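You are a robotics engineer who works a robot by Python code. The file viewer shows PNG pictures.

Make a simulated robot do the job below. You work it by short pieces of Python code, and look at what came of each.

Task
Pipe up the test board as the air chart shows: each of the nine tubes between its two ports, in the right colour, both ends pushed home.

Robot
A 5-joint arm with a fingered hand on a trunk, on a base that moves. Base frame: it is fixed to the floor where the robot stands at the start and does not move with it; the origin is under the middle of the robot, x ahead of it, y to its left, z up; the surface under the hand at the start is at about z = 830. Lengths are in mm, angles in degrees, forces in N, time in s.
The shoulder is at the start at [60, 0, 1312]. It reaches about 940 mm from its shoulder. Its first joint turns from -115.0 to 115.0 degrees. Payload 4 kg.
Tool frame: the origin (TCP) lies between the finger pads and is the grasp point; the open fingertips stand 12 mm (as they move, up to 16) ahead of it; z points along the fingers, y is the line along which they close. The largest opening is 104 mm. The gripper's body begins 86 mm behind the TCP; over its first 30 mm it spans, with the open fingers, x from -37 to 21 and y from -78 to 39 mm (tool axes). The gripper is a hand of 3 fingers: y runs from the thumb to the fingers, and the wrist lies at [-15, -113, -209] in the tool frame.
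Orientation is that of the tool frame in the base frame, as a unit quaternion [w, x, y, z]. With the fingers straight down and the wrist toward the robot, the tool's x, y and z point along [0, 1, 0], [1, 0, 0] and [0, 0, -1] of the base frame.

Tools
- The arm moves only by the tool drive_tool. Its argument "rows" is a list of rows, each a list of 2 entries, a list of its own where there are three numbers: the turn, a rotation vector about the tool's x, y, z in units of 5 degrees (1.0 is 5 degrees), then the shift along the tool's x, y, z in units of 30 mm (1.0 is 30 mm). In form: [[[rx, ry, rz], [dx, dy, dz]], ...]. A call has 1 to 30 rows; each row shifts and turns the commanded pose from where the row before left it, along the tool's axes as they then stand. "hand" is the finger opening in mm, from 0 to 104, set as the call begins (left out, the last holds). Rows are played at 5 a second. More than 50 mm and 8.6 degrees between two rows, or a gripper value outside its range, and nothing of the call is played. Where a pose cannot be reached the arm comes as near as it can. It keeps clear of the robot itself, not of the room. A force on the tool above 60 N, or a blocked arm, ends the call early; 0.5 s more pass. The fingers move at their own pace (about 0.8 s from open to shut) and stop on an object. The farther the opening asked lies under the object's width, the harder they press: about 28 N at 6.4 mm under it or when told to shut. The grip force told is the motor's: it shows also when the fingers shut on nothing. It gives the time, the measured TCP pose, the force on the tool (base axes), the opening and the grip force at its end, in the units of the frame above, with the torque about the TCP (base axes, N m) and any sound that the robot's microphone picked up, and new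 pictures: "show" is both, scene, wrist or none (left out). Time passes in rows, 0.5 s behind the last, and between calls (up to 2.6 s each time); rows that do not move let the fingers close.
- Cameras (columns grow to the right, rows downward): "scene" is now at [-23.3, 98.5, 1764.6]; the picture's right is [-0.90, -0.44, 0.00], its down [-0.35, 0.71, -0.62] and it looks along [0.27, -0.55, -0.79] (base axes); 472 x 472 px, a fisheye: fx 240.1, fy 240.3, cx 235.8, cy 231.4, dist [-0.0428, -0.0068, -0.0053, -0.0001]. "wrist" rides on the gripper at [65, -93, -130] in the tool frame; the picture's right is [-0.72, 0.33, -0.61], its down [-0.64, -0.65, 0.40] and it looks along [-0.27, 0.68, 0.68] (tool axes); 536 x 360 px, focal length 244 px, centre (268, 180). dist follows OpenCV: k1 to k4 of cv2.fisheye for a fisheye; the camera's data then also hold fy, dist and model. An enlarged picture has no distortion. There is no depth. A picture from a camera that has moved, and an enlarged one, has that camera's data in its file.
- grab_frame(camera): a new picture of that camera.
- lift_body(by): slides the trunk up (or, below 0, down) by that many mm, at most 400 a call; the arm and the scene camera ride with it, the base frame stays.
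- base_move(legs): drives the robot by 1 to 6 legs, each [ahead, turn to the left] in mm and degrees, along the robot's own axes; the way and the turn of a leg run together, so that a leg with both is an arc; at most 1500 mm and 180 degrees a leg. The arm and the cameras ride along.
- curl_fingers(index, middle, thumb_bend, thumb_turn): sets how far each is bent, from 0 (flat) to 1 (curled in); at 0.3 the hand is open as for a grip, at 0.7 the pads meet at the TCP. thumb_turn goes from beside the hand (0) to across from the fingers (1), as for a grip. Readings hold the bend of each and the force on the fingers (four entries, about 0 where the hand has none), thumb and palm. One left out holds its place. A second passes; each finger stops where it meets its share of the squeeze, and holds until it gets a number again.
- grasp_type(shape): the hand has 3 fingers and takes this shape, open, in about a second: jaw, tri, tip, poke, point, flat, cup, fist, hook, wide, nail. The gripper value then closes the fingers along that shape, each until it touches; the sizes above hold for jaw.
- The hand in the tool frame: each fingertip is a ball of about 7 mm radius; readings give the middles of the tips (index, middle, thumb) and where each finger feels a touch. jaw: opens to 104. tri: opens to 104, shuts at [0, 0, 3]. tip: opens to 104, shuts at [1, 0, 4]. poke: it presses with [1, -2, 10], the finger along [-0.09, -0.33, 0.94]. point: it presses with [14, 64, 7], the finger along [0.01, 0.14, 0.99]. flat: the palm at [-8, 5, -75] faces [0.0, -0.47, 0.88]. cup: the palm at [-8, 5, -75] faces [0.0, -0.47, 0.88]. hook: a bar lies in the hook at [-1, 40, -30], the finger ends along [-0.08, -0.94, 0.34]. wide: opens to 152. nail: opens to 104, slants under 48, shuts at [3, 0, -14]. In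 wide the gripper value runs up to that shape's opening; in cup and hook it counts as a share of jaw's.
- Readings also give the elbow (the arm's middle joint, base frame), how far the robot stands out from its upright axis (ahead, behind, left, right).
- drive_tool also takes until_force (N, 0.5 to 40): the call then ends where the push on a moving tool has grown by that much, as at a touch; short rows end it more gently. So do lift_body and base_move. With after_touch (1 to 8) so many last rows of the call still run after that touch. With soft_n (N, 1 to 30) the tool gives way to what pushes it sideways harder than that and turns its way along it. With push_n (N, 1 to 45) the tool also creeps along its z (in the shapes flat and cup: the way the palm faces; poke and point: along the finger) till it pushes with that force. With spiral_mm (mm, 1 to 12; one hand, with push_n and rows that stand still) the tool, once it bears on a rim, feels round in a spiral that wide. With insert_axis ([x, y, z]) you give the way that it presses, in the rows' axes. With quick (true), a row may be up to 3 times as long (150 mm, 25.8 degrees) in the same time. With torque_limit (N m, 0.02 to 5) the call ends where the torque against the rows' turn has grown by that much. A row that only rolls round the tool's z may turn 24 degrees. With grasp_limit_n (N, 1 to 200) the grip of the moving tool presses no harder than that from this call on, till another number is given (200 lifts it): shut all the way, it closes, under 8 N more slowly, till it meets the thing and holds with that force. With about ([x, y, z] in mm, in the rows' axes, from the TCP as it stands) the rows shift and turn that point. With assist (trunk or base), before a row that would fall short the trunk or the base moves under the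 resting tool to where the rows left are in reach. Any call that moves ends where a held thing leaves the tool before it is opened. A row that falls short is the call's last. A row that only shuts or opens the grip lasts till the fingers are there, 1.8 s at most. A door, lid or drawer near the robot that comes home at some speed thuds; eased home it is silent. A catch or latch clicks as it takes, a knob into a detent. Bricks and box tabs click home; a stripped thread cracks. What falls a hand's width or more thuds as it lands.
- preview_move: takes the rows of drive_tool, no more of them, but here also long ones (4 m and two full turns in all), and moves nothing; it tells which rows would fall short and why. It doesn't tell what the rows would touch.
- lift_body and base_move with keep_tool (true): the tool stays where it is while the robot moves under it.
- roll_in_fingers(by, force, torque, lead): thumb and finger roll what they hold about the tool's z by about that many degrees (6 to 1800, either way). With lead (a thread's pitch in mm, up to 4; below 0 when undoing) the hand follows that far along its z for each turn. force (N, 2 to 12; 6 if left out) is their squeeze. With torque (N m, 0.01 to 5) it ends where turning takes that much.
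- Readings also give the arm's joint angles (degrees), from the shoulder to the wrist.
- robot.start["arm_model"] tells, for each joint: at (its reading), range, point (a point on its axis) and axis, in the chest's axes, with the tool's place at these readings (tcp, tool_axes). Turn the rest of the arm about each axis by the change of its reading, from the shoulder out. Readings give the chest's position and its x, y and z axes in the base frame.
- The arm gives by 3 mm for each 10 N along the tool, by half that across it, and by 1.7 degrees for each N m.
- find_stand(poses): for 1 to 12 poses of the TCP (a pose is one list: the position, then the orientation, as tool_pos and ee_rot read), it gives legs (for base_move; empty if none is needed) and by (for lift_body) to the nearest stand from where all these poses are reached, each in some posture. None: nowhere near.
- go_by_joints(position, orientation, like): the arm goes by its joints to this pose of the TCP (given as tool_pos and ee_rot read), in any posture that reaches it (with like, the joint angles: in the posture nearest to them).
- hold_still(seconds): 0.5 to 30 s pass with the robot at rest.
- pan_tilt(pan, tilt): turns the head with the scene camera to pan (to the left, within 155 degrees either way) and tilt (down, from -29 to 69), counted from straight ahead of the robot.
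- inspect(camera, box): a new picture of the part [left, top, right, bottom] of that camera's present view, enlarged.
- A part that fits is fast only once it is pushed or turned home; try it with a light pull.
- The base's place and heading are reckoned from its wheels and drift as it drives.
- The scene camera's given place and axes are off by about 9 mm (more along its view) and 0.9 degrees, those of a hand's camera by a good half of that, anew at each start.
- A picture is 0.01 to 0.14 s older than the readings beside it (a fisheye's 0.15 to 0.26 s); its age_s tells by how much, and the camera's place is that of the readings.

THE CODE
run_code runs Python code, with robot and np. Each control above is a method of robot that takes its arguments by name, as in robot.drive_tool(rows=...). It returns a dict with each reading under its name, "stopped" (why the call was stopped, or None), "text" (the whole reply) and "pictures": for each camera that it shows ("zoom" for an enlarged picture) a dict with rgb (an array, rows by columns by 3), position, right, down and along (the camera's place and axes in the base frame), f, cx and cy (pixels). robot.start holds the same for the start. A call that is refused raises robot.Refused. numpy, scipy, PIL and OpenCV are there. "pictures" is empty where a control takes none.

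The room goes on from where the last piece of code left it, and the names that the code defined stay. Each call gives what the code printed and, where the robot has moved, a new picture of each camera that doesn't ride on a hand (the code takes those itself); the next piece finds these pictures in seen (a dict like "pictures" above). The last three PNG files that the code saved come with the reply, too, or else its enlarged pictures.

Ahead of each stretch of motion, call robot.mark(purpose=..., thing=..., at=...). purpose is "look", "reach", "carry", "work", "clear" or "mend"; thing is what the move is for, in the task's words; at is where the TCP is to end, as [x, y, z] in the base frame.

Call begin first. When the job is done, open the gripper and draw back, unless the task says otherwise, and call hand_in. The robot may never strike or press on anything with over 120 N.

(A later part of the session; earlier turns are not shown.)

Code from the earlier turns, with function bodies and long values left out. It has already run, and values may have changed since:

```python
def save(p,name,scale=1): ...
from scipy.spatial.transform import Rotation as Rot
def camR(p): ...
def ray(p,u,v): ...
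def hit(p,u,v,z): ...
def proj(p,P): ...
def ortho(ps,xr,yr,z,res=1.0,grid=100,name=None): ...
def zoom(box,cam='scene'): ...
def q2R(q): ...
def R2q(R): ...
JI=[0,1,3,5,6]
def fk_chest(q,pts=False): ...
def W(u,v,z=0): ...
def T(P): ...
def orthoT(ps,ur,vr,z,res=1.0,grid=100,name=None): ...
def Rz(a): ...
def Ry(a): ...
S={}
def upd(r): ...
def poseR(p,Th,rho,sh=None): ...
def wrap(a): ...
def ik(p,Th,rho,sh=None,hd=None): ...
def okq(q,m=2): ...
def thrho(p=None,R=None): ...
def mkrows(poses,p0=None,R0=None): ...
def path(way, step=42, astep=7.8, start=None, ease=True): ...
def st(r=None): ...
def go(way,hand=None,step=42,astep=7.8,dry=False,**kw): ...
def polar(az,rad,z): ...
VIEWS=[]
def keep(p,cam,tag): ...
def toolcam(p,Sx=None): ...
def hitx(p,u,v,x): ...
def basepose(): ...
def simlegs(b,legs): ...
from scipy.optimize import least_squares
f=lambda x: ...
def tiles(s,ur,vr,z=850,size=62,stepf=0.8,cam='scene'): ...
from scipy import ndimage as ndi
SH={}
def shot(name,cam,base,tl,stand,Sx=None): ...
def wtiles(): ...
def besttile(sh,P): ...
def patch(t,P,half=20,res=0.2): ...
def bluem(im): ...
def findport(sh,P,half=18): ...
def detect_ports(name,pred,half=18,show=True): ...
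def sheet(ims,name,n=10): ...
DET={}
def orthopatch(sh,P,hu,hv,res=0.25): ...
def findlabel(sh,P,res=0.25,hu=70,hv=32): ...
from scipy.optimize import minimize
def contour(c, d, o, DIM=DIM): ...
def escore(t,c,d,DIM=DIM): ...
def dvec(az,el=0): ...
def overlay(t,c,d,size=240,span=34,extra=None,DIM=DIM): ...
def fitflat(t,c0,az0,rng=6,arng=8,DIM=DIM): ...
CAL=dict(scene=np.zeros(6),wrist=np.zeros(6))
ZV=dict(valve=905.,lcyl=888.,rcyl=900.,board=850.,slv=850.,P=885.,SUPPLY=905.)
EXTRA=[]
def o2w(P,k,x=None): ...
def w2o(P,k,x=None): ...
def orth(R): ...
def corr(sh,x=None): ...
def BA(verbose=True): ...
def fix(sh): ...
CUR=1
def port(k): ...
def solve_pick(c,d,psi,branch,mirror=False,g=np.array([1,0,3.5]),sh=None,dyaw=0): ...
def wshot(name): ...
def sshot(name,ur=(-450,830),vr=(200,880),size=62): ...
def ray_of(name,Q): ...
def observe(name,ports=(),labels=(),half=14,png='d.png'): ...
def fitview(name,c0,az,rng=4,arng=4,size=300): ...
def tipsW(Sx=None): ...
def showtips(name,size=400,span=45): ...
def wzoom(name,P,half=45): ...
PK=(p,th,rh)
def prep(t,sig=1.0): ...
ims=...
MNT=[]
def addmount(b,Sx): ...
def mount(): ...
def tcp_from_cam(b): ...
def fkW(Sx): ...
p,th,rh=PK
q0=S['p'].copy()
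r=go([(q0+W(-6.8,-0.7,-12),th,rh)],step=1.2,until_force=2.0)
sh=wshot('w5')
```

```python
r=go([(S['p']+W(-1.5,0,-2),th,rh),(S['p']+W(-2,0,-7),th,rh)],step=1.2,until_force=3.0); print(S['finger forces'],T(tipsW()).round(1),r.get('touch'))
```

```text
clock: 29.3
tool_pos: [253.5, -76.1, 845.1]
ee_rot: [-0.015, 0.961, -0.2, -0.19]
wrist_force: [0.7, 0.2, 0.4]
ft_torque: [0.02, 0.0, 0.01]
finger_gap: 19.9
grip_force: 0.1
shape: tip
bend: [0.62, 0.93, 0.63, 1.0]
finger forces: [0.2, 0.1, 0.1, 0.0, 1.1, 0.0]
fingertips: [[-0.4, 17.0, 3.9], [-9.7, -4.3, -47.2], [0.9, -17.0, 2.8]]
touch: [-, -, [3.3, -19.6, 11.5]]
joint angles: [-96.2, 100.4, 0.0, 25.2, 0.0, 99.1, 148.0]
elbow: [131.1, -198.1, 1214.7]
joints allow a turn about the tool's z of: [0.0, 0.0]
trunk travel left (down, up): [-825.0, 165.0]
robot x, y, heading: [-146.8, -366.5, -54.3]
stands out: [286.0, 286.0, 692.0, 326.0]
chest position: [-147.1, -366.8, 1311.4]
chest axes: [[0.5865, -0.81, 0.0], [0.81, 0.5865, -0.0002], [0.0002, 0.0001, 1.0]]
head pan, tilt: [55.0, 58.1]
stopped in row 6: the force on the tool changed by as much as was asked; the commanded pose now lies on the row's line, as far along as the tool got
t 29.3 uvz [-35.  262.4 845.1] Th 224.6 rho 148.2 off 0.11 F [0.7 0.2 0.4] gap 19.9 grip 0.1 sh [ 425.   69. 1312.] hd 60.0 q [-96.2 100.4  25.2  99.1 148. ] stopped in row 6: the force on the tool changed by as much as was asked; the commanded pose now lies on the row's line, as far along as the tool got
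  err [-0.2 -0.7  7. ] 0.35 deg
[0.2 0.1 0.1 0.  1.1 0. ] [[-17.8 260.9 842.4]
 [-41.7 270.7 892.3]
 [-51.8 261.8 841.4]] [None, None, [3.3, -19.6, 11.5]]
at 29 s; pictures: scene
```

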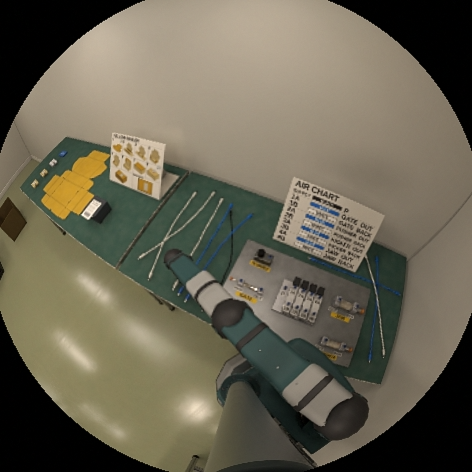

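```python
Z0=[[0,0,0],[0,0,0]]
r=upd(robot.drive_tool(rows=[Z0,Z0],hand=0)); print(r['text'])
sh=wshot('w6'); wzoom('w6',S['p'],35); save(sh['tiles'][-1],'w.png',2)
```

```text
clock: 30.8
tool_pos: [254.2, -76.2, 848.6]
ee_rot: [-0.014, 0.961, -0.2, -0.191]
wrist_force: [-5.5, -0.9, 14.0]
mean force: [-0.43, -0.36, 4.8]
ft_torque: [0.0, 0.01, -0.06]
finger_gap: 6.5
grip_force: 6.4
shape: tip
bend: [0.71, 0.97, 0.68, 1.0]
finger forces: [16.8, 0.0, 0.0, 0.1, 9.3, 0.0]
fingertips: [[5.3, 3.4, 1.7], [-9.4, -4.0, -54.3], [-0.6, -5.4, 0.1]]
touch: [[6.3, 1.4, 5.6], -, [1.6, -5.7, 7.4]]
joint angles: [-96.2, 99.9, 0.0, 25.6, 0.0, 99.3, 148.0]
elbow: [131.8, -197.1, 1216.5]
joints allow a turn about the tool's z of: [0.0, 0.0]
trunk travel left (down, up): [-825.0, 165.0]
robot x, y, heading: [-146.8, -366.5, -54.3]
stands out: [286.0, 286.0, 692.0, 326.0]
chest position: [-148.6, -366.9, 1312.7]
chest axes: [[0.5865, -0.8099, 0.0002], [0.8099, 0.5865, 0.0009], [-0.0009, -0.0004, 1.0]]
head pan, tilt: [55.0, 58.1]
at 31 s; pictures: scene, w.png
```

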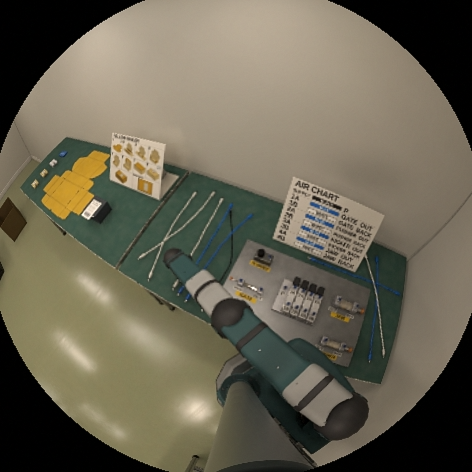

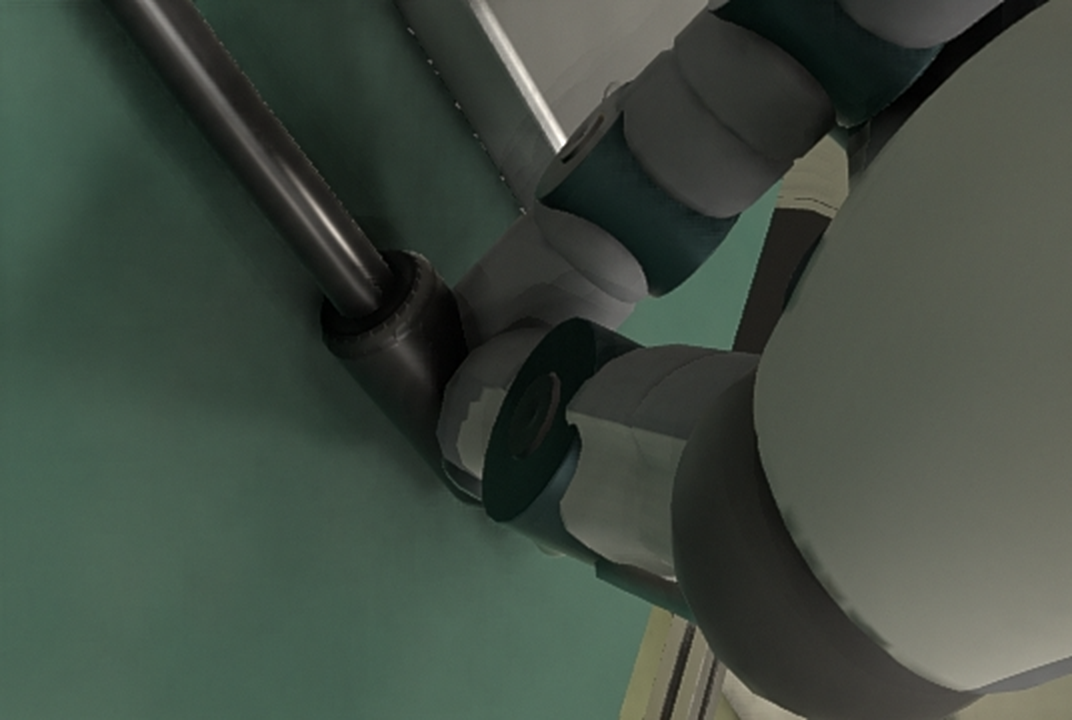

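```python
robot.mark(purpose='mend',thing='black tube',at=[float(a) for a in W(-36,262,872)])
r=go([(W(-36,262,858),th,rh),(W(-36,262,872),th,rh)],hand=22,step=8)
r=upd(robot.grasp_type(shape='nail')); print(S['fingertips'],S['bend'])
r=upd(robot.drive_tool(rows=[Z0],hand=24)); print(S['fingertips'],S['bend'],S['finger_gap'])
sh=wshot('w7'); wzoom('w7',S['p'],60); save(sh['tiles'][-1],'w.png',2)
c_,a_,i_=fitview('w7',W(-34,262,ZV['slv']),-95,4.5,8); sheet([i_,showtips('w7',300)],'e.png',2)
```

```text
t 32.3 uvz [-36.1 263.6 866.7] Th 224.7 rho 147.9 off -0.10 F [0.  0.2 0.5] gap 21.2 grip 0.0 sh [ 424.   68. 1313.] hd 60.0 q [-96.3  94.   34.1  96.5 148.1] None
  err [-0.1  1.6 -5.3] 0.22 deg
[[ -0.5  53.7   4.1]
 [ -8.1  -3.1 -47.5]
 [ -0.1 -58.2   1.8]] [0.32 0.93 0.34 0.98]
[[  2.3  17.7 -13.8]
 [ -8.6  -3.4 -48.7]
 [  2.4 -19.8 -14.7]] [0.72 0.93 0.5  1.  ] 22.6
w7 [-35.6 261.6 836.9] -95.0 0.83 margin 170
at 36 s; pictures: scene, w.png, e.png
```

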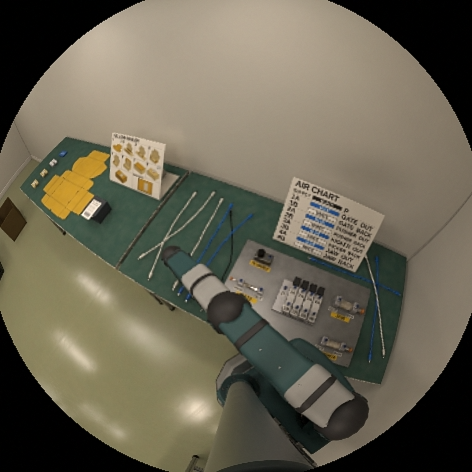

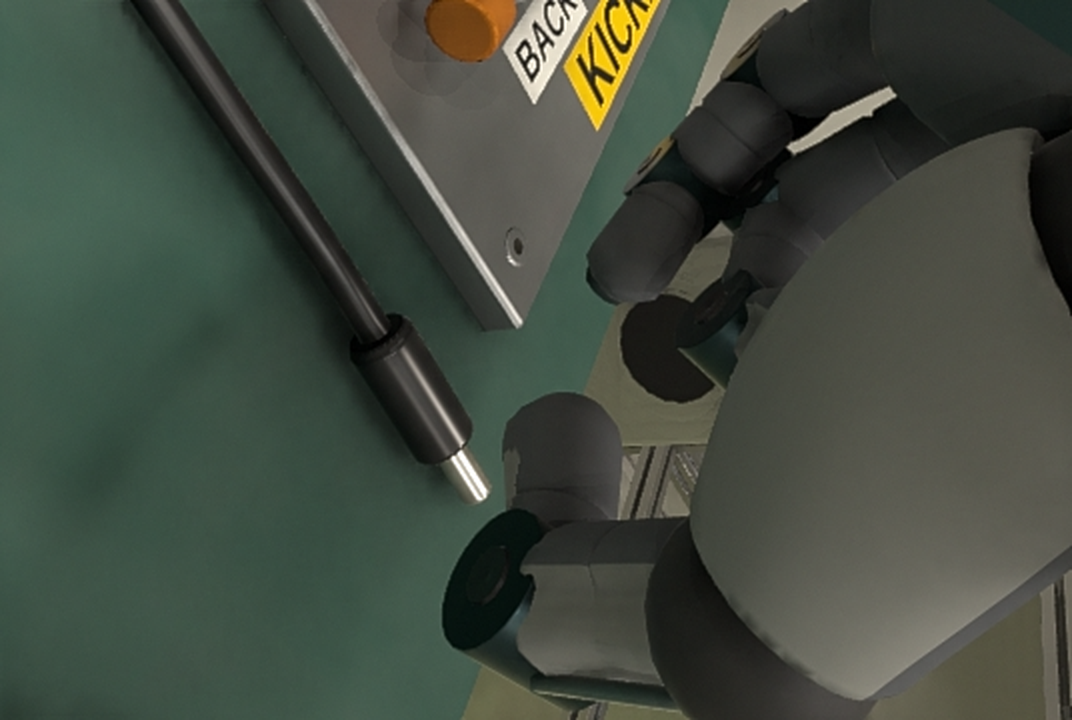

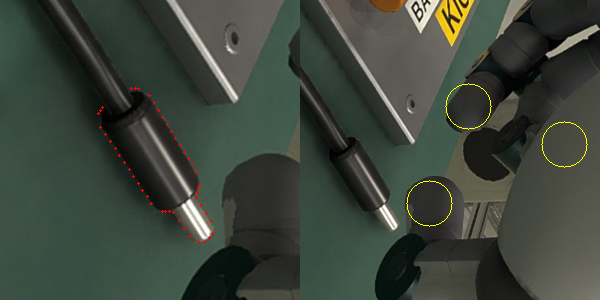

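```python
CMD={}
def meas():
    p2,R2=fkW(S); return (S['p']+p2)/2,orth(S['R']+R2)
def sync(gain=1.0,F=None):
    p,R=meas()
    if F is not None:
        f=R.T@F; p=p-R@(f*[0.15,0.15,0.3])
    if gain>=1 or not CMD: CMD['p'],CMD['R']=p,R
    else: CMD['p']=CMD['p']+gain*(p-CMD['p']); CMD['R']=orth(CMD['R']+gain*(R-CMD['R']))
sync()
def cur(): th,rh,_=thrho(CMD['p'],CMD['R']); return CMD['p'].copy(),th,rh
def force(r): return np.array(r.get('mean force',r['wrist_force']),float)
def go(way,hand=None,step=42,astep=7.8,dry=False,tail=0,quiet=False,**kw):
    p0,th0,rh0=cur(); Z,poses=path(way,step,astep,start=np.r_[p0,th0,rh0])
    qs=[ik(z[:3],z[3],z[4]) for z in Z]
    bad=[i for i,q in enumerate(qs) if not okq(q,1)]
    if bad: print('IK bad at',bad,[None if qs[i] is None else qs[i].round(0) for i in bad[:3]]); 
    rows=mkrows(poses,CMD['p'],CMD['R'])+[Z0]*tail
    if dry:
        print(len(rows),'rows; q end',None if qs[-1] is None else qs[-1].round(1)); print(robot.preview_move(rows=rows[:30])['text'].split('\n')[0]); return Z
    assert not bad
    nch=int(np.ceil(len(rows)/30)); k=int(np.ceil(len(rows)/nch))
    for i in range(0,len(rows),k):
        a=dict(rows=rows[i:i+k],**kw)
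        if hand is not None and i==0: a['hand']=hand
        r=upd(robot.drive_tool(**a))
        if r['stopped']: break
    F=force(r)
    if r['stopped'] or 'push_n' in kw: sync(1,F if np.linalg.norm(F)>2.5 else None)
    else:
        CMD['p'],CMD['R']=poses[-1]
        if np.linalg.norm(F)<2.5: sync(0.5)
    if not quiet:
        st(r); m=meas(); print('  err',(T(m[0])-T(poses[-1][0])).round(1),'%.2f deg'%np.degrees(Rot.from_matrix(m[1].T@poses[-1][1]).magnitude()),'ff',S['finger forces'],r.get('touch',''))
    return r
def still(n=2,**kw):
    r=upd(robot.drive_tool(rows=[Z0]*n,**kw))
    if 'push_n' in kw or r['stopped']: F=force(r); sync(1,F if np.linalg.norm(F)>2.5 else None)
    st(r); print('  meanF',T(force(r)).round(1),'ff',S['finger forces'],'tips',S['fingertips'].tolist(),r.get('touch',''))
    return r
GN=np.array([2.4,-0.8,-14.0])
c=W(-37.5,262.2,836.9+2); d=dvec(-95)
p,th,rh,sv=solve_pick(c,d,1,2,dyaw=5,g=GN); print(T(p),th,rh,np.degrees(np.arcsin(sv[2])),ik(p,th,rh)); PK=(p,th,rh)
robot.mark(purpose='reach',thing='black tube',at=[float(a) for a in p])
r=go([(p+W(0,0,14),th,rh),(p+W(0,0,5),th,rh)],hand=22,step=10); print(T(tipsW()).round(1))
down=[float(a) for a in CMD['R'].T@np.array([0,0,-1.])]
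r=still(8,push_n=3,insert_axis=down); print(T(tipsW()).round(1)); print(r['text'][-400:])
sh=wshot('w8'); wzoom('w8',S['p']+S['R']@GN,40); save(sh['tiles'][-1],'w.png',2)
```

```text
[-36.48204592 255.44562062 826.42035353] 221.75435804130368 151.28075049752073 18.665573517646806 [-97.42979286  97.86800685  32.59096918  91.29538202 151.2807505 ]
t 36.9 uvz [-34.8 254.4 831. ] Th 222.3 rho 151.2 off -0.02 F [-0.1  0.4  0.7] gap 22.2 grip 0.1 sh [ 424.   68. 1313.] hd 60.0 q [-97.4  96.7  34.   91.4 151.4] None
  err [ 0.8 -1.4  0.4] 0.44 deg ff [1.1 0.  0.  0.1 0.  0. ] [[3.9, 28.5, -10.0], None, None]
[[-17.4 261.1 843.8]
 [-39.4 260.  878.2]
 [-54.9 261.4 843.6]]
t 39.0 uvz [-34.8 254.3 831. ] Th 222.4 rho 151.4 off 0.01 F [ 2.  -0.1  4.3] gap 21.0 grip 0.1 sh [ 424.   68. 1313.] hd 60.0 q [-97.4  97.   33.6  91.8 151.5] None
  meanF [-0.8  0.4  2.9] ff [4.6 0.  0.  0.  0.  0. ] tips [[2.8, 17.9, -13.0], [-10.0, -3.4, -46.6], [1.3, -18.1, -15.2]] [[3.5, 28.4, -10.3], None, None]
[[-17.3 261.1 842.9]
 [-39.6 259.9 878.2]
 [-53.3 260.4 844.5]]
0, 33.6, 0.0, 91.8, 151.5]
elbow: [127.7, -184.4, 1234.3]
joints allow a turn about the tool's z of: [0.0, 0.0]
trunk travel left (down, up): [-825.0, 165.0]
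robot x, y, heading: [-146.8, -366.5, -54.3]
stands out: [286.0, 286.0, 680.0, 326.0]
chest position: [-147.4, -366.0, 1312.5]
chest axes: [[0.5865, -0.81, -0.0001], [0.81, 0.5865, -0.0002], [0.0002, 0.0001, 1.0]]
head pan, tilt: [55.0, 58.1]
at 39 s; pictures: scene, w.png
```

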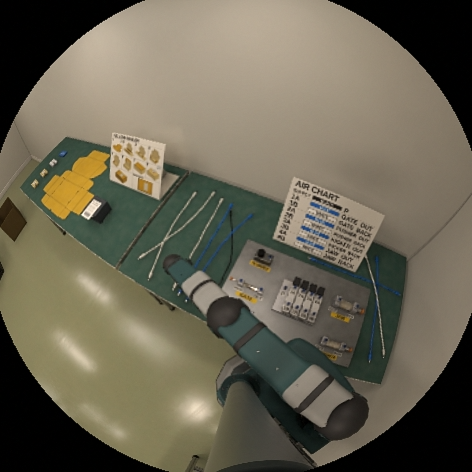

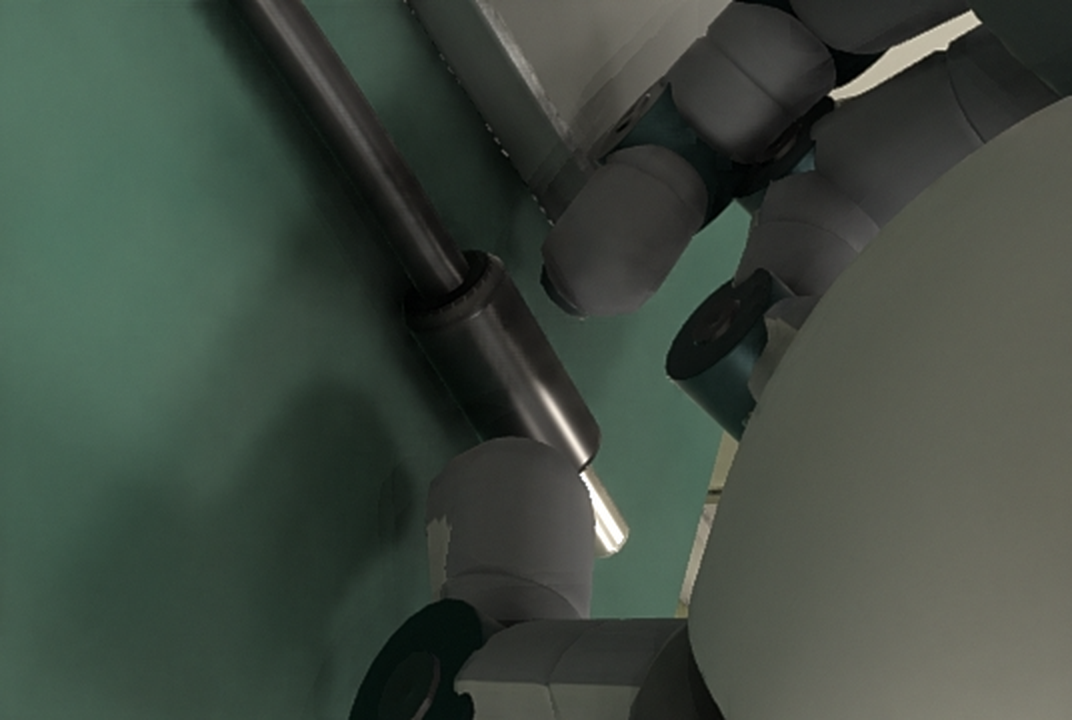

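```python
p1=CMD['p'].copy()
r=go([(p1+W(-4,0.5,0.5),th,rh),(p1+W(-7.5,1,-1.5),th,rh)],step=3)
down=[float(a) for a in CMD['R'].T@np.array([0,0,-1.])]
r=still(6,push_n=3,insert_axis=down); print(T(tipsW()).round(1))
sh=wshot('w9'); wzoom('w9',S['p']+S['R']@GN,40); save(sh['tiles'][-1],'w.png',2)
```

```text
t 40.1 uvz [-42.1 255.1 829.9] Th 221.7 rho 151.4 off -0.06 F [ 0.9 -1.9  3.2] gap 22.1 grip 0.1 sh [ 424.   68. 1313.] hd 60.0 q [-97.6  98.9  29.6  93.2 151.5] None
  err [0.3 0.  1.1] 0.20 deg ff [4.6 0.1 0.  0.1 0.1 0. ] [[2.0, 35.3, -13.2], None, None]
t 41.5 uvz [-41.7 253.2 831.2] Th 221.7 rho 151.5 off 0.03 F [ 0.4 -0.5  3.3] gap 21.2 grip 0.1 sh [ 424.   68. 1313.] hd 60.0 q [-97.7  98.8  29.6  93.2 151.5] None
  meanF [ 0.3 -0.   3.9] ff [3.9 0.1 0.  0.1 0.  0. ] tips [[2.7, 17.5, -14.8], [-10.0, -3.4, -46.6], [1.9, -18.6, -14.7]] [[1.7, 36.2, -14.1], None, None]
[[-24.4 260.5 844.7]
 [-45.9 258.5 878.5]
 [-60.5 259.6 844.2]]
at 42 s; pictures: scene, w.png
```

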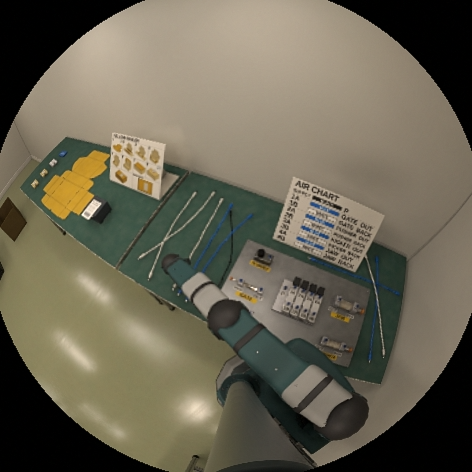

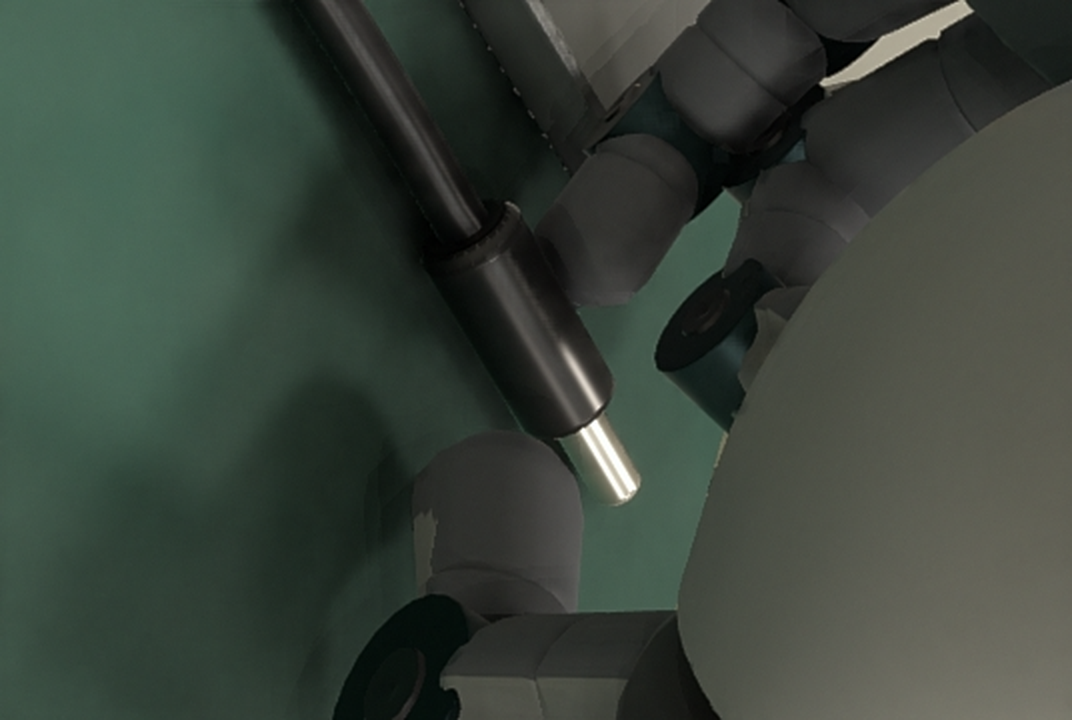

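```python
p1=CMD['p'].copy()
down=[float(a) for a in CMD['R'].T@np.array([0,0,-1.])]
r=go([(p1+W(-9,1.5,0),th,rh)],step=2,push_n=2.5,insert_axis=down,tail=5); print(T(tipsW()).round(1))
sh=wshot('w10'); wzoom('w10',S['p']+S['R']@GN,40); save(sh['tiles'][-1],'w.png',2)
c_,a_,i_=fitview('w10',W(-45,262,ZV['slv']),-97,4.5,8); sheet([i_,showtips('w10',300)],'e.png',2)
```

```text
IK bad at [5] [None]
Traceback (most recent call last):
  File "code30", line 3, in <module>
    r=go([(p1+W(-9,1.5,0),th,rh)],step=2,push_n=2.5,insert_axis=down,tail=5); print(T(tipsW()).round(1))
  File "code28", line 21, in go
    assert not bad
           ^^^^^^^
AssertionError
at 42 s; pictures: none, as the robot has not moved
```

```python
r=upd(robot.lift_body(by=-50,keep_tool=True)); st(r); print(S['finger forces'],S['trunk travel left (down, up)'] if 'trunk travel left (down, up)' in S else '')
sync(1,force(r) if np.linalg.norm(force(r))>2.5 else None)
p1=CMD['p'].copy()
down=[float(a) for a in CMD['R'].T@np.array([0,0,-1.])]
r=go([(p1+W(-9,1.5,0),th,rh)],step=2,push_n=2.5,insert_axis=down,tail=5); print(T(tipsW()).round(1))
sh=wshot('w10'); wzoom('w10',S['p']+S['R']@GN,40); save(sh['tiles'][-1],'w.png',2)
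c_,a_,i_=fitview('w10',W(-45,262,ZV['slv']),-97,4.5,8); sheet([i_,showtips('w10',300)],'e.png',2)
```

```text
t 43.1 uvz [-43.  255.6 830.8] Th 221.5 rho 151.5 off -0.06 F [0.8 1.7 1.2] gap 21.6 grip 0.1 sh [ 425.   68. 1260.] hd 60.0 q [-97.7  87.   44.6  89.9 151.5] None
[1.3 0.  0.1 0.  0.  0. ] 
t 45.8 uvz [-50.9 256.5 826.2] Th 221.7 rho 151.1 off 0.05 F [-0.5 -0.7  3.8] gap 22.5 grip 0.1 sh [ 425.   68. 1260.] hd 60.0 q [-97.8  90.9  37.5  93.3 151.2] None
  err [ 1.1 -0.2 -5.1] 0.11 deg ff [3.4 0.  0.  0.1 0.2 0. ] [[5.6, 13.2, -6.7], None, None]
[[-33.6 264.  839.6]
 [-55.  262.  873.5]
 [-70.5 263.3 840.4]]
w10 [-48.  265.1 836.9] -101.6 0.81 margin 166
at 46 s; pictures: scene, w.png, e.png
```

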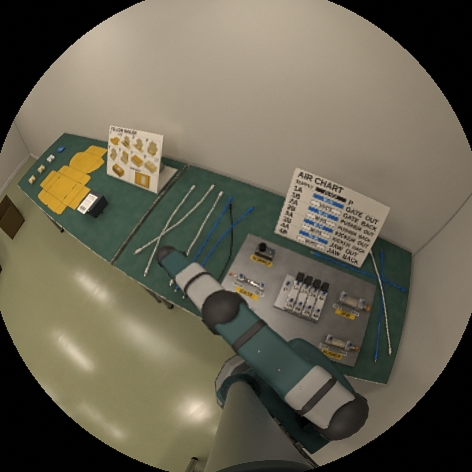

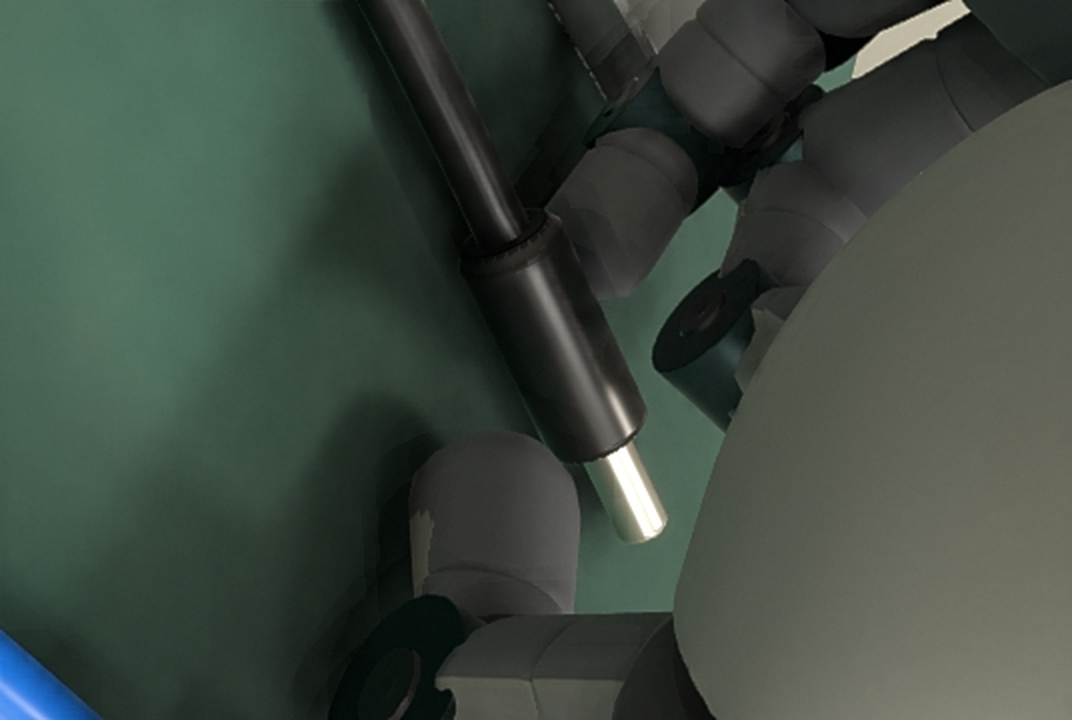

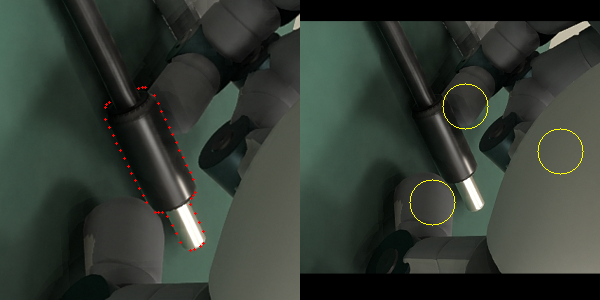

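```python
down=[float(a) for a in CMD['R'].T@np.array([0,0,-1.])]
r=still(5,hand=0,grasp_limit_n=5,push_n=3,insert_axis=down); print(T(tipsW()).round(1),S['bend'])
sh=wshot('w11'); wzoom('w11',S['p']+S['R']@GN,35); save(sh['tiles'][-1],'w.png',2)
```

```text
t 47.3 uvz [-51.1 256.5 826.2] Th 221.7 rho 151.2 off 0.07 F [-0.3 -0.9  3.4] gap 9.3 grip 4.5 sh [ 425.   68. 1260.] hd 60.0 q [-97.8  90.9  37.5  93.3 151.2] None
  meanF [ 1.  -0.1  2.9] ff [4.1 0.  0.  0.1 3.6 0. ] tips [[3.0, 9.7, -13.5], [-9.3, -2.4, -53.0], [3.0, -12.5, -16.6]] [[5.2, 5.0, -13.0], None, [2.6, -8.2, -12.5]]
[[-41.6 263.8 838.2]
 [-54.4 264.7 879.3]
 [-63.9 264.6 840.8]] [0.75 0.97 0.5  1.  ]
at 47 s; pictures: scene, w.png
```

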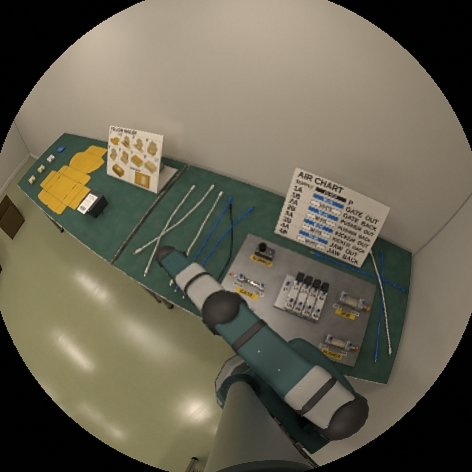

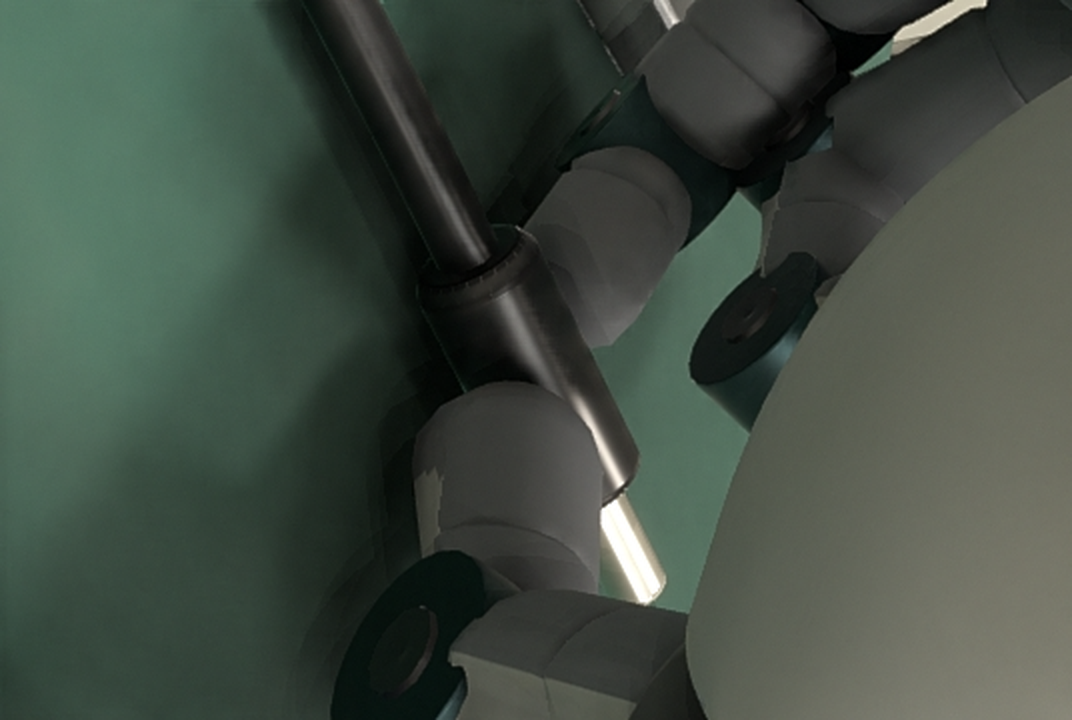

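```python
robot.mark(purpose='carry',thing='black tube',at=[float(a) for a in port('SUPPLY')+W(0,0,13)])
p1=CMD['p'].copy()
r=go([(p1+W(0,0,48),th,rh)],step=8); print(S['fingertips'].tolist())
sh=wshot('w12'); wzoom('w12',S['p']+S['R']@GN,35); save(sh['tiles'][-1],'w.png',2); save(sh['base'],'w2.png',2)
```

```text
t 49.2 uvz [-51.5 256.4 872.3] Th 221.7 rho 151.2 off 0.08 F [-0.3  0.4 -0.7] gap 7.6 grip 2.8 sh [ 425.   68. 1260.] hd 60.0 q [-97.8  82.   47.5  92.2 151.2] None
  err [ 0.5 -0.2 -0.6] 0.11 deg ff [1.7 0.  0.1 0.  1.7 0. ] [[4.0, 3.8, -12.9], None, [2.3, -5.7, -12.7]]
[[3.0, 9.7, -13.5], [-9.1, -2.6, -54.0], [1.7, -12.5, -14.9]]
at 49 s; pictures: scene, w.png, w2.png
```

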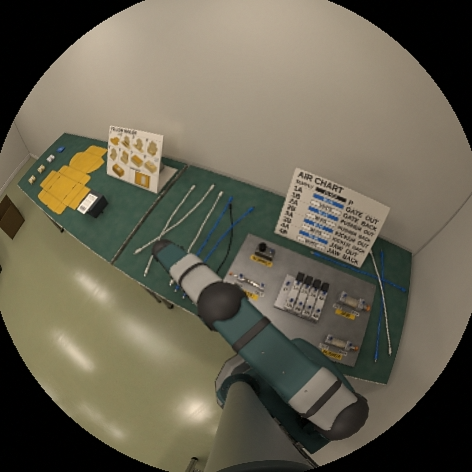

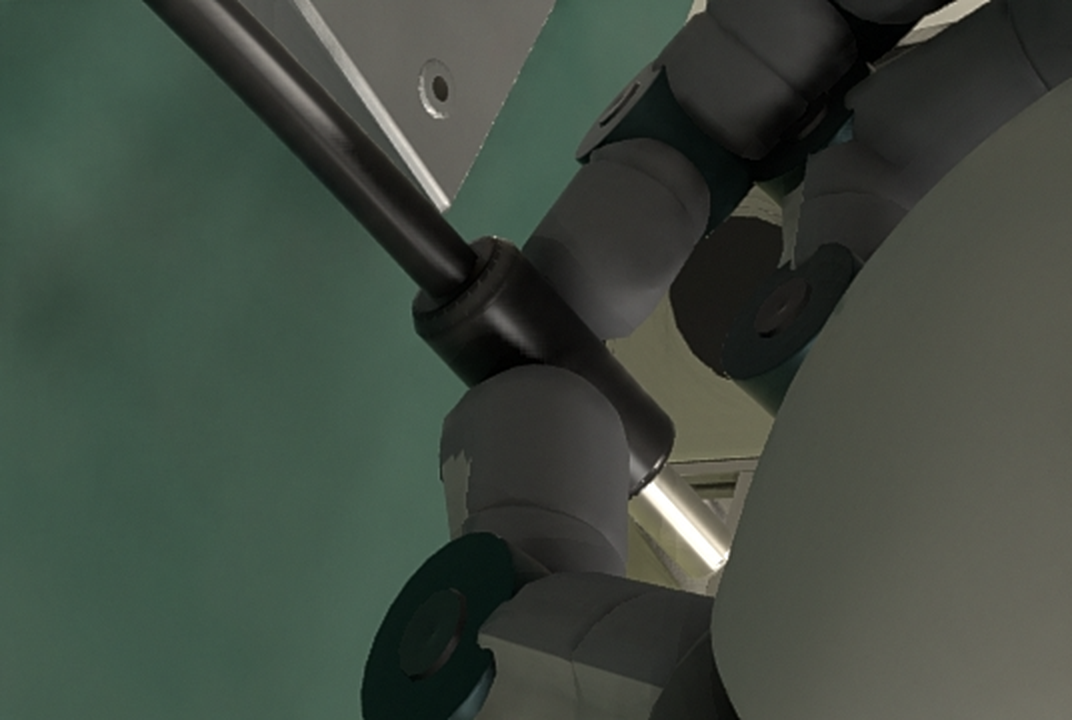

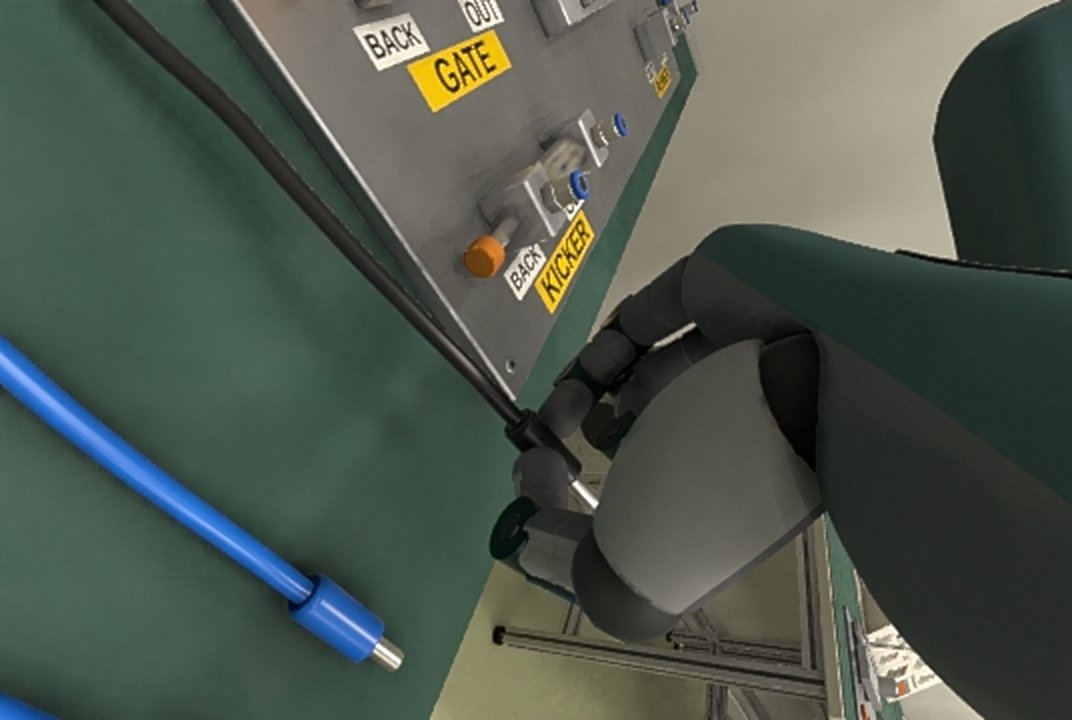

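```python
r=still(3,hand=0,grasp_limit_n=20)
sh=wshot('w13'); wzoom('w13',S['p']+S['R']@GN,35); save(sh['tiles'][-1],'w.png',2)
```

```text
t 50.0 uvz [-51.5 256.2 871.9] Th 221.7 rho 151.2 off 0.09 F [ 0.9  0.  -1.8] gap 5.7 grip 8.6 sh [ 425.   68. 1260.] hd 60.0 q [-97.8  82.   47.4  92.3 151.2] None
  meanF [-0.3  0.2 -0.5] ff [7.6 0.  0.1 0.  7.5 0. ] tips [[3.1, 8.9, -13.1], [-9.1, -2.1, -58.6], [3.0, -12.2, -15.1]] [[0.8, 4.4, -8.9], None, [-1.2, -6.9, -10.6]]
at 50 s; pictures: scene, w.png
```

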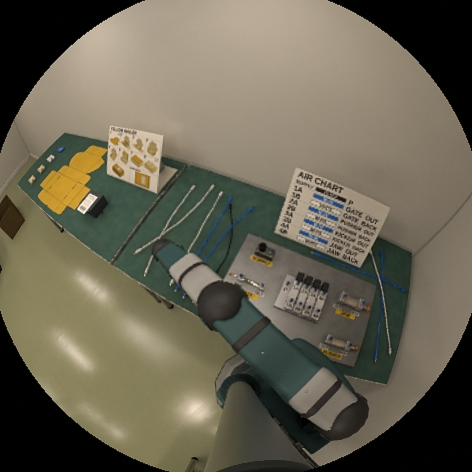

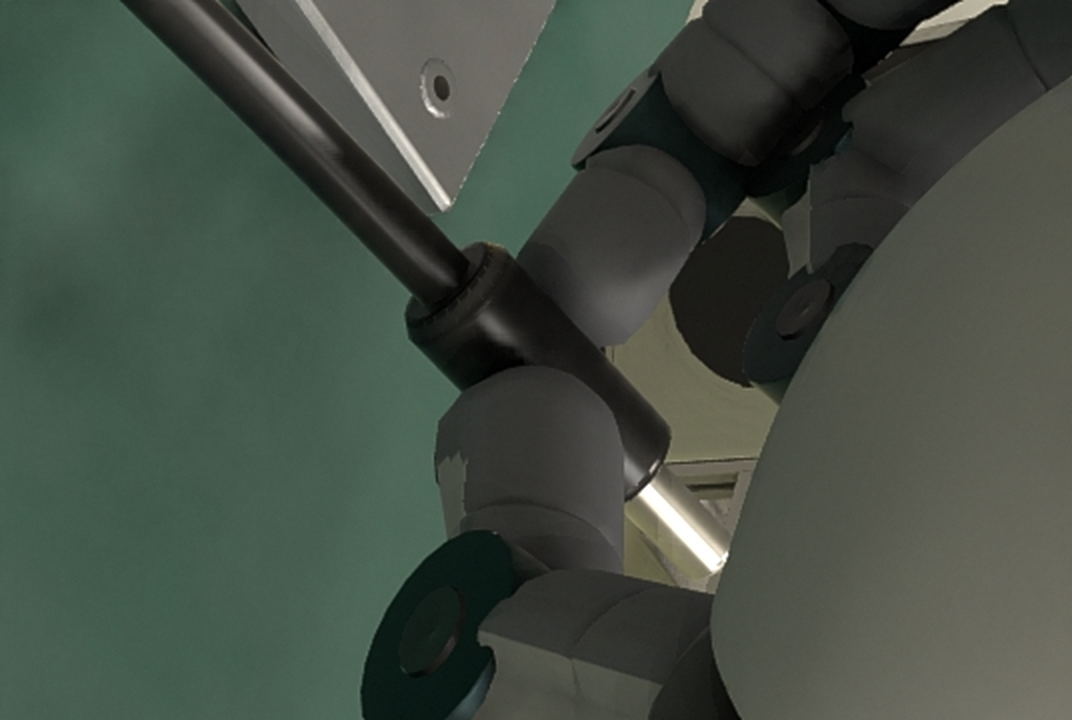

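```python
def intool(name):
    # corrected zoom tile of a wrist shot, in the tool frame (by the camera's own mount)
    sh=SH[name]; o,Rm=mount(); x=CAL['wrist']; oc=o+Rm@x[:3]; Rc=Rm@Rot.from_rotvec(np.radians(x[3:])).as_matrix()
    t=sh['tiles'][-1]; q={k:v for k,v in t.items() if k not in('gx','gy','sig')}; D=Rc@orth(camR(sh['base'])).T
    q['position']=oc; q['right'],q['down'],q['along']=(D@orth(camR(t))).T; return q
def sdir(phi,yaw,mirror=False):
    phi,yaw=np.radians([phi,yaw]); return np.array([(1 if mirror else -1)*np.cos(phi)*np.cos(yaw),np.sin(yaw),np.sin(phi)*np.cos(yaw)])
def fithand(ts,mid,phi0,yaw0=0,mirror=False,wide=True,ax0=0,wy=0.004,starts=None,DIM=DIM,c0=None):
    def cd(x): 
        d=sdir(x[3],x[4],mirror); n=np.cross(d,[0,1,0]); n/=np.linalg.norm(n); return mid+d*x[0]+np.array([0,x[1],0])+n*x[2],d
    def f(x):
        c,d=cd(x); return -sum(escore(t,c,d,DIM) for t in ts)+wy*(x[1]/0.7)**2+0.002*(x[2]/3)**2+0.002*(x[4]/6)**2
    best=None
    for t in ts: prep(t,round(max(1.0,0.7*t['f']/np.linalg.norm(mid-t['position'])),1))
    G=[(a,0,b,phi0+p_,yaw0+y_) for a in ax0+np.arange(-6,6.1,2) for b in np.arange(-4.5,4.6,1.5) for p_ in (np.arange(-24,25,6) if wide else (-4,0,4)) for y_ in (-6,0,6)]
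    G=sorted(G,key=f)[:4]
    for t in ts: prep(t,round(max(0.8,0.3*t['f']/np.linalg.norm(mid-t['position'])),1))
    for x in G:
        r=minimize(f,x,method='Nelder-Mead',options=dict(initial_simplex=np.array(x)+np.r_[np.zeros((1,5)),np.diag([1,.5,1,3,3])],xatol=.03,fatol=1e-4,maxfev=700))
        if best is None or r.fun<best.fun: best=r
    c,d=cd(best.x); print('ax %.1f y %.1f n %.1f phi %.1f yaw %.1f'%tuple(best.x),'score %.2f'%-best.fun,'c',c.round(1),'tip',(c+d*(DIM['L']/2+DIM['l'])).round(1))
    return c,d,best.x
t=intool('w13'); mid=(S['fingertips'][0]+S['fingertips'][2])/2
c,d,x=fithand([t],mid,10)
sheet([overlay(t,c,d,600,32,extra=[(q,7) for q in S['fingertips']])],'e.png',1)
```

```text
ax 1.9 y 0.9 n -4.4 phi 6.7 yaw -2.0 score 0.67 c [ 1.7 -0.8 -9.5] tip [-24.6  -1.8  -6.4]
at 50 s; pictures: e.png
```

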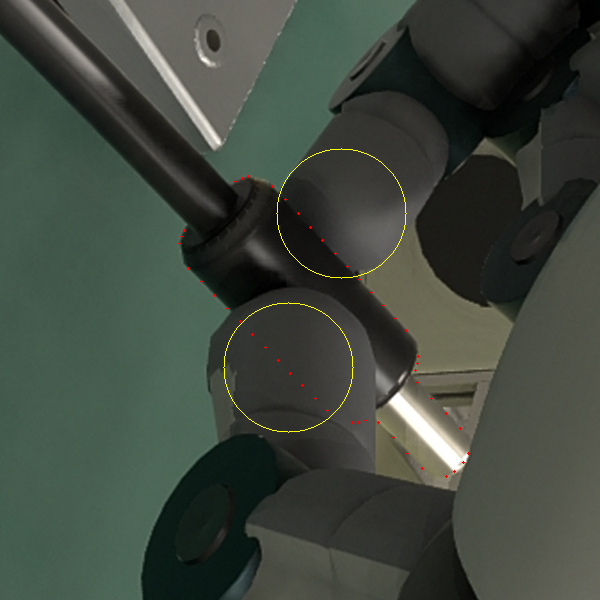

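```python
G1=np.array([1.7,-0.8,-9.5])
def pose_phi(c,phi,branch,mirror=False,g=G1,psi=0,sh=None):
    # hand pose with the sleeve level at c and tilted by phi in the hand; the yaw follows
    sv=sdir(phi,0,mirror); best=None
    for th0,rh0 in ([(135,40 if mirror else -40)] if branch==1 else [(225,-140 if mirror else 140)]):
        def f(x):
            R=poseR(x[2:],x[0],x[1],sh)[0]; return np.r_[(R@sv)[2]*100,(R[2,1]-np.sin(np.radians(psi)))*100,x[2:]+R@g-c]
        x=least_squares(f,np.r_[th0,rh0,c]).x; dd=T(poseR(x[2:],x[0],x[1],sh)[0]@sv)
    return x[2:],x[0],x[1],np.degrees(np.arctan2(dd[1],dd[0]))
c=W(-52,264,838)
p,th,rh,az=pose_phi(c,30,2); print(T(p),th,rh,az,ik(p,th,rh))
robot.mark(purpose='mend',thing='black tube',at=[float(a) for a in p])
r=go([(p+W(0,0,7),th,rh)],step=14,astep=4)
down=[float(a) for a in CMD['R'].T@np.array([0,0,-1.])]
r=still(7,push_n=3,insert_axis=down); print(T(tipsW()).round(1))
def handshot(name,phi0,mirror=False,half=35,wide=True,yaw0=0):
    w=robot.grab_frame(camera='wrist')['pictures']['wrist']; shot(name,'wrist',w,[],CUR); addmount(w,S); wzoom(name,S['p']+S['R']@GN,half)
    t=intool(name); mid=(S['fingertips'][0]+S['fingertips'][2])/2; c,d,x=fithand([t],mid,phi0,yaw0,mirror=mirror,wide=wide)
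    return c,d,x,overlay(t,c,d,400,32)
c,d,x,i1=handshot('w14',25); sheet([i1],'e.png',1)
```

```text
[-50.10493381 258.01962429 830.62276644] 226.2403203613186 136.18889188925237 -79.74397659879921 None
t 51.5 uvz [-49.5 258.  838.6] Th 226.1 rho 136.2 off -0.05 F [-0.8 -0.4 -0.2] gap 5.8 grip 8.9 sh [ 425.   68. 1260.] hd 60.0 q [-96.5  99.2  20.3 106.7 136.2] None
  err [ 0.3 -0.2  0.5] 0.08 deg ff [8.5 0.  0.  0.  8.6 0. ] [[1.2, 3.4, -10.2], None, [0.9, -6.5, -10.0]]
t 53.2 uvz [-50.8 257.5 831.8] Th 226.1 rho 136.3 off 0.12 F [-0.8  0.4 -0.1] gap 5.7 grip 9.0 sh [ 425.   68. 1260.] hd 60.0 q [-96.5 103.3  13.  109.7 136.2] None
  meanF [-0.2 -0.8  0.6] ff [8.2 0.1 0.  0.  8.3 0.1] tips [[3.1, 8.8, -13.6], [-9.1, -2.1, -58.6], [3.0, -12.2, -15.1]] [[1.9, 3.7, -10.3], None, [2.3, -6.8, -11.7]]
[[-43.7 268.4 842. ]
 [-56.5 278.2 887.1]
 [-64.5 265.4 843.4]]
ax 2.4 y 0.2 n -3.3 phi 16.9 yaw -2.7 score 0.64 c [  1.7  -1.6 -10.5] tip [-23.6  -2.9  -2.8]
at 53 s; pictures: scene, e.png
```

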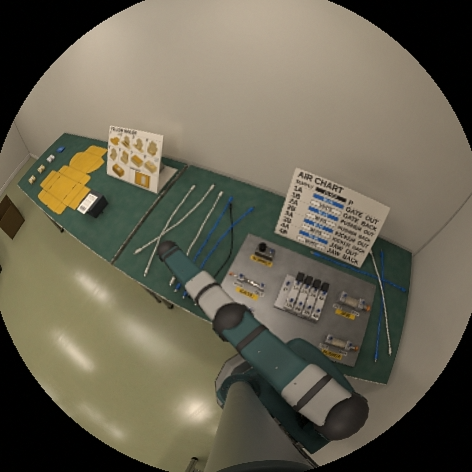

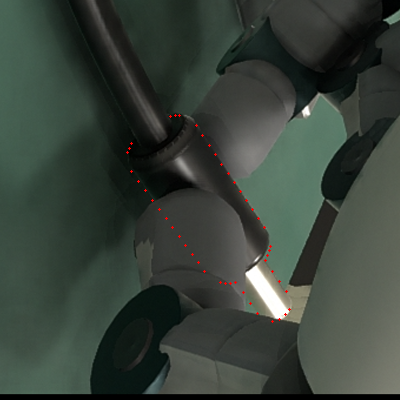

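```python
r=upd(robot.lift_body(by=-5,until_force=2.5)); st(r); sync(); print(S['finger forces'],r.get('touch'),T(tipsW()).round(1))
c,d,x,i1=handshot('w15',25); sheet([i1],'e.png',1)
```

```text
t 54.3 uvz [-50.2 257.5 828.4] Th 226.1 rho 136.3 off 0.03 F [-1.3  0.5  1.1] gap 6.1 grip 10.8 sh [ 424.   69. 1257.] hd 60.0 q [-96.6 102.9  13.7 109.5 136.3] the force on the tool changed by as much as was asked; the commanded pose is now the measured one
[9.6 0.  0.1 0.1 9.5 0. ] [[2.9, 3.5, -10.5], None, [2.1, -7.1, -11.9]] [[-42.9 269.1 837.8]
 [-56.  278.2 883.7]
 [-63.5 264.8 840.3]]
ax 1.5 y -0.3 n -2.3 phi 22.2 yaw -1.3 score 0.67 c [  2.6  -1.6 -11.4] tip [-21.9  -2.2  -1.4]
at 55 s; pictures: scene, e.png
```

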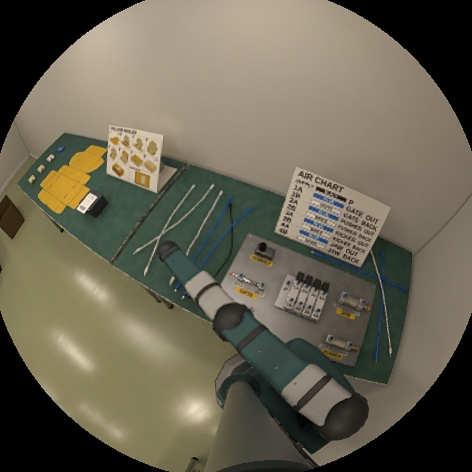

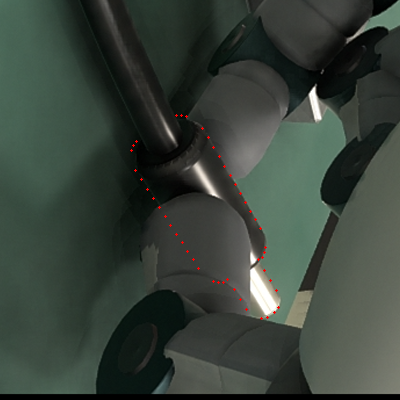

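```python
robot.mark(purpose='carry',thing='black tube',at=[float(a) for a in port('SUPPLY')+W(0,0,13)])
p1,th,rh=cur()
r=go([(p1+W(2,1,30),th-1,rh),(W(-45,275,950),218,130),(W(-45,300,1060),205,120)],hand=0,grasp_limit_n=200,step=30,astep=5); print(S['fingertips'].tolist())
c,d,x,i1=handshot('w16',18); sheet([i1],'e.png',1); save(SH['w16']['base'],'w.png',2)
s=robot.grab_frame(camera='scene')['pictures']['scene']; save(zoom([130,170,290,330]),'a.png',2)
```

```text
t 56.8 uvz [ -44.6  300.7 1062. ] Th 205.1 rho 120.1 off 0.05 F [ 0.2  1.1 -0.4] gap 5.5 grip 12.7 sh [ 423.   69. 1254.] hd 60.0 q [-90.9  48.3  75.3  81.5 120.1] None
  err [-0.1  0.9  1.4] 0.29 deg ff [11.6  0.1  0.   0.  11.8  0. ] [[1.7, 4.3, -10.8], None, [1.6, -6.6, -12.6]]
[[4.0, 9.3, -13.2], [-9.2, -2.5, -58.8], [3.3, -11.6, -15.1]]
ax 2.7 y -0.0 n -3.7 phi 16.2 yaw -2.8 score 0.57 c [ 2.1 -1.3 -9.9] tip [-23.3  -2.6  -2.5]
at 57 s; pictures: scene, e.png, w.png, a.png
```

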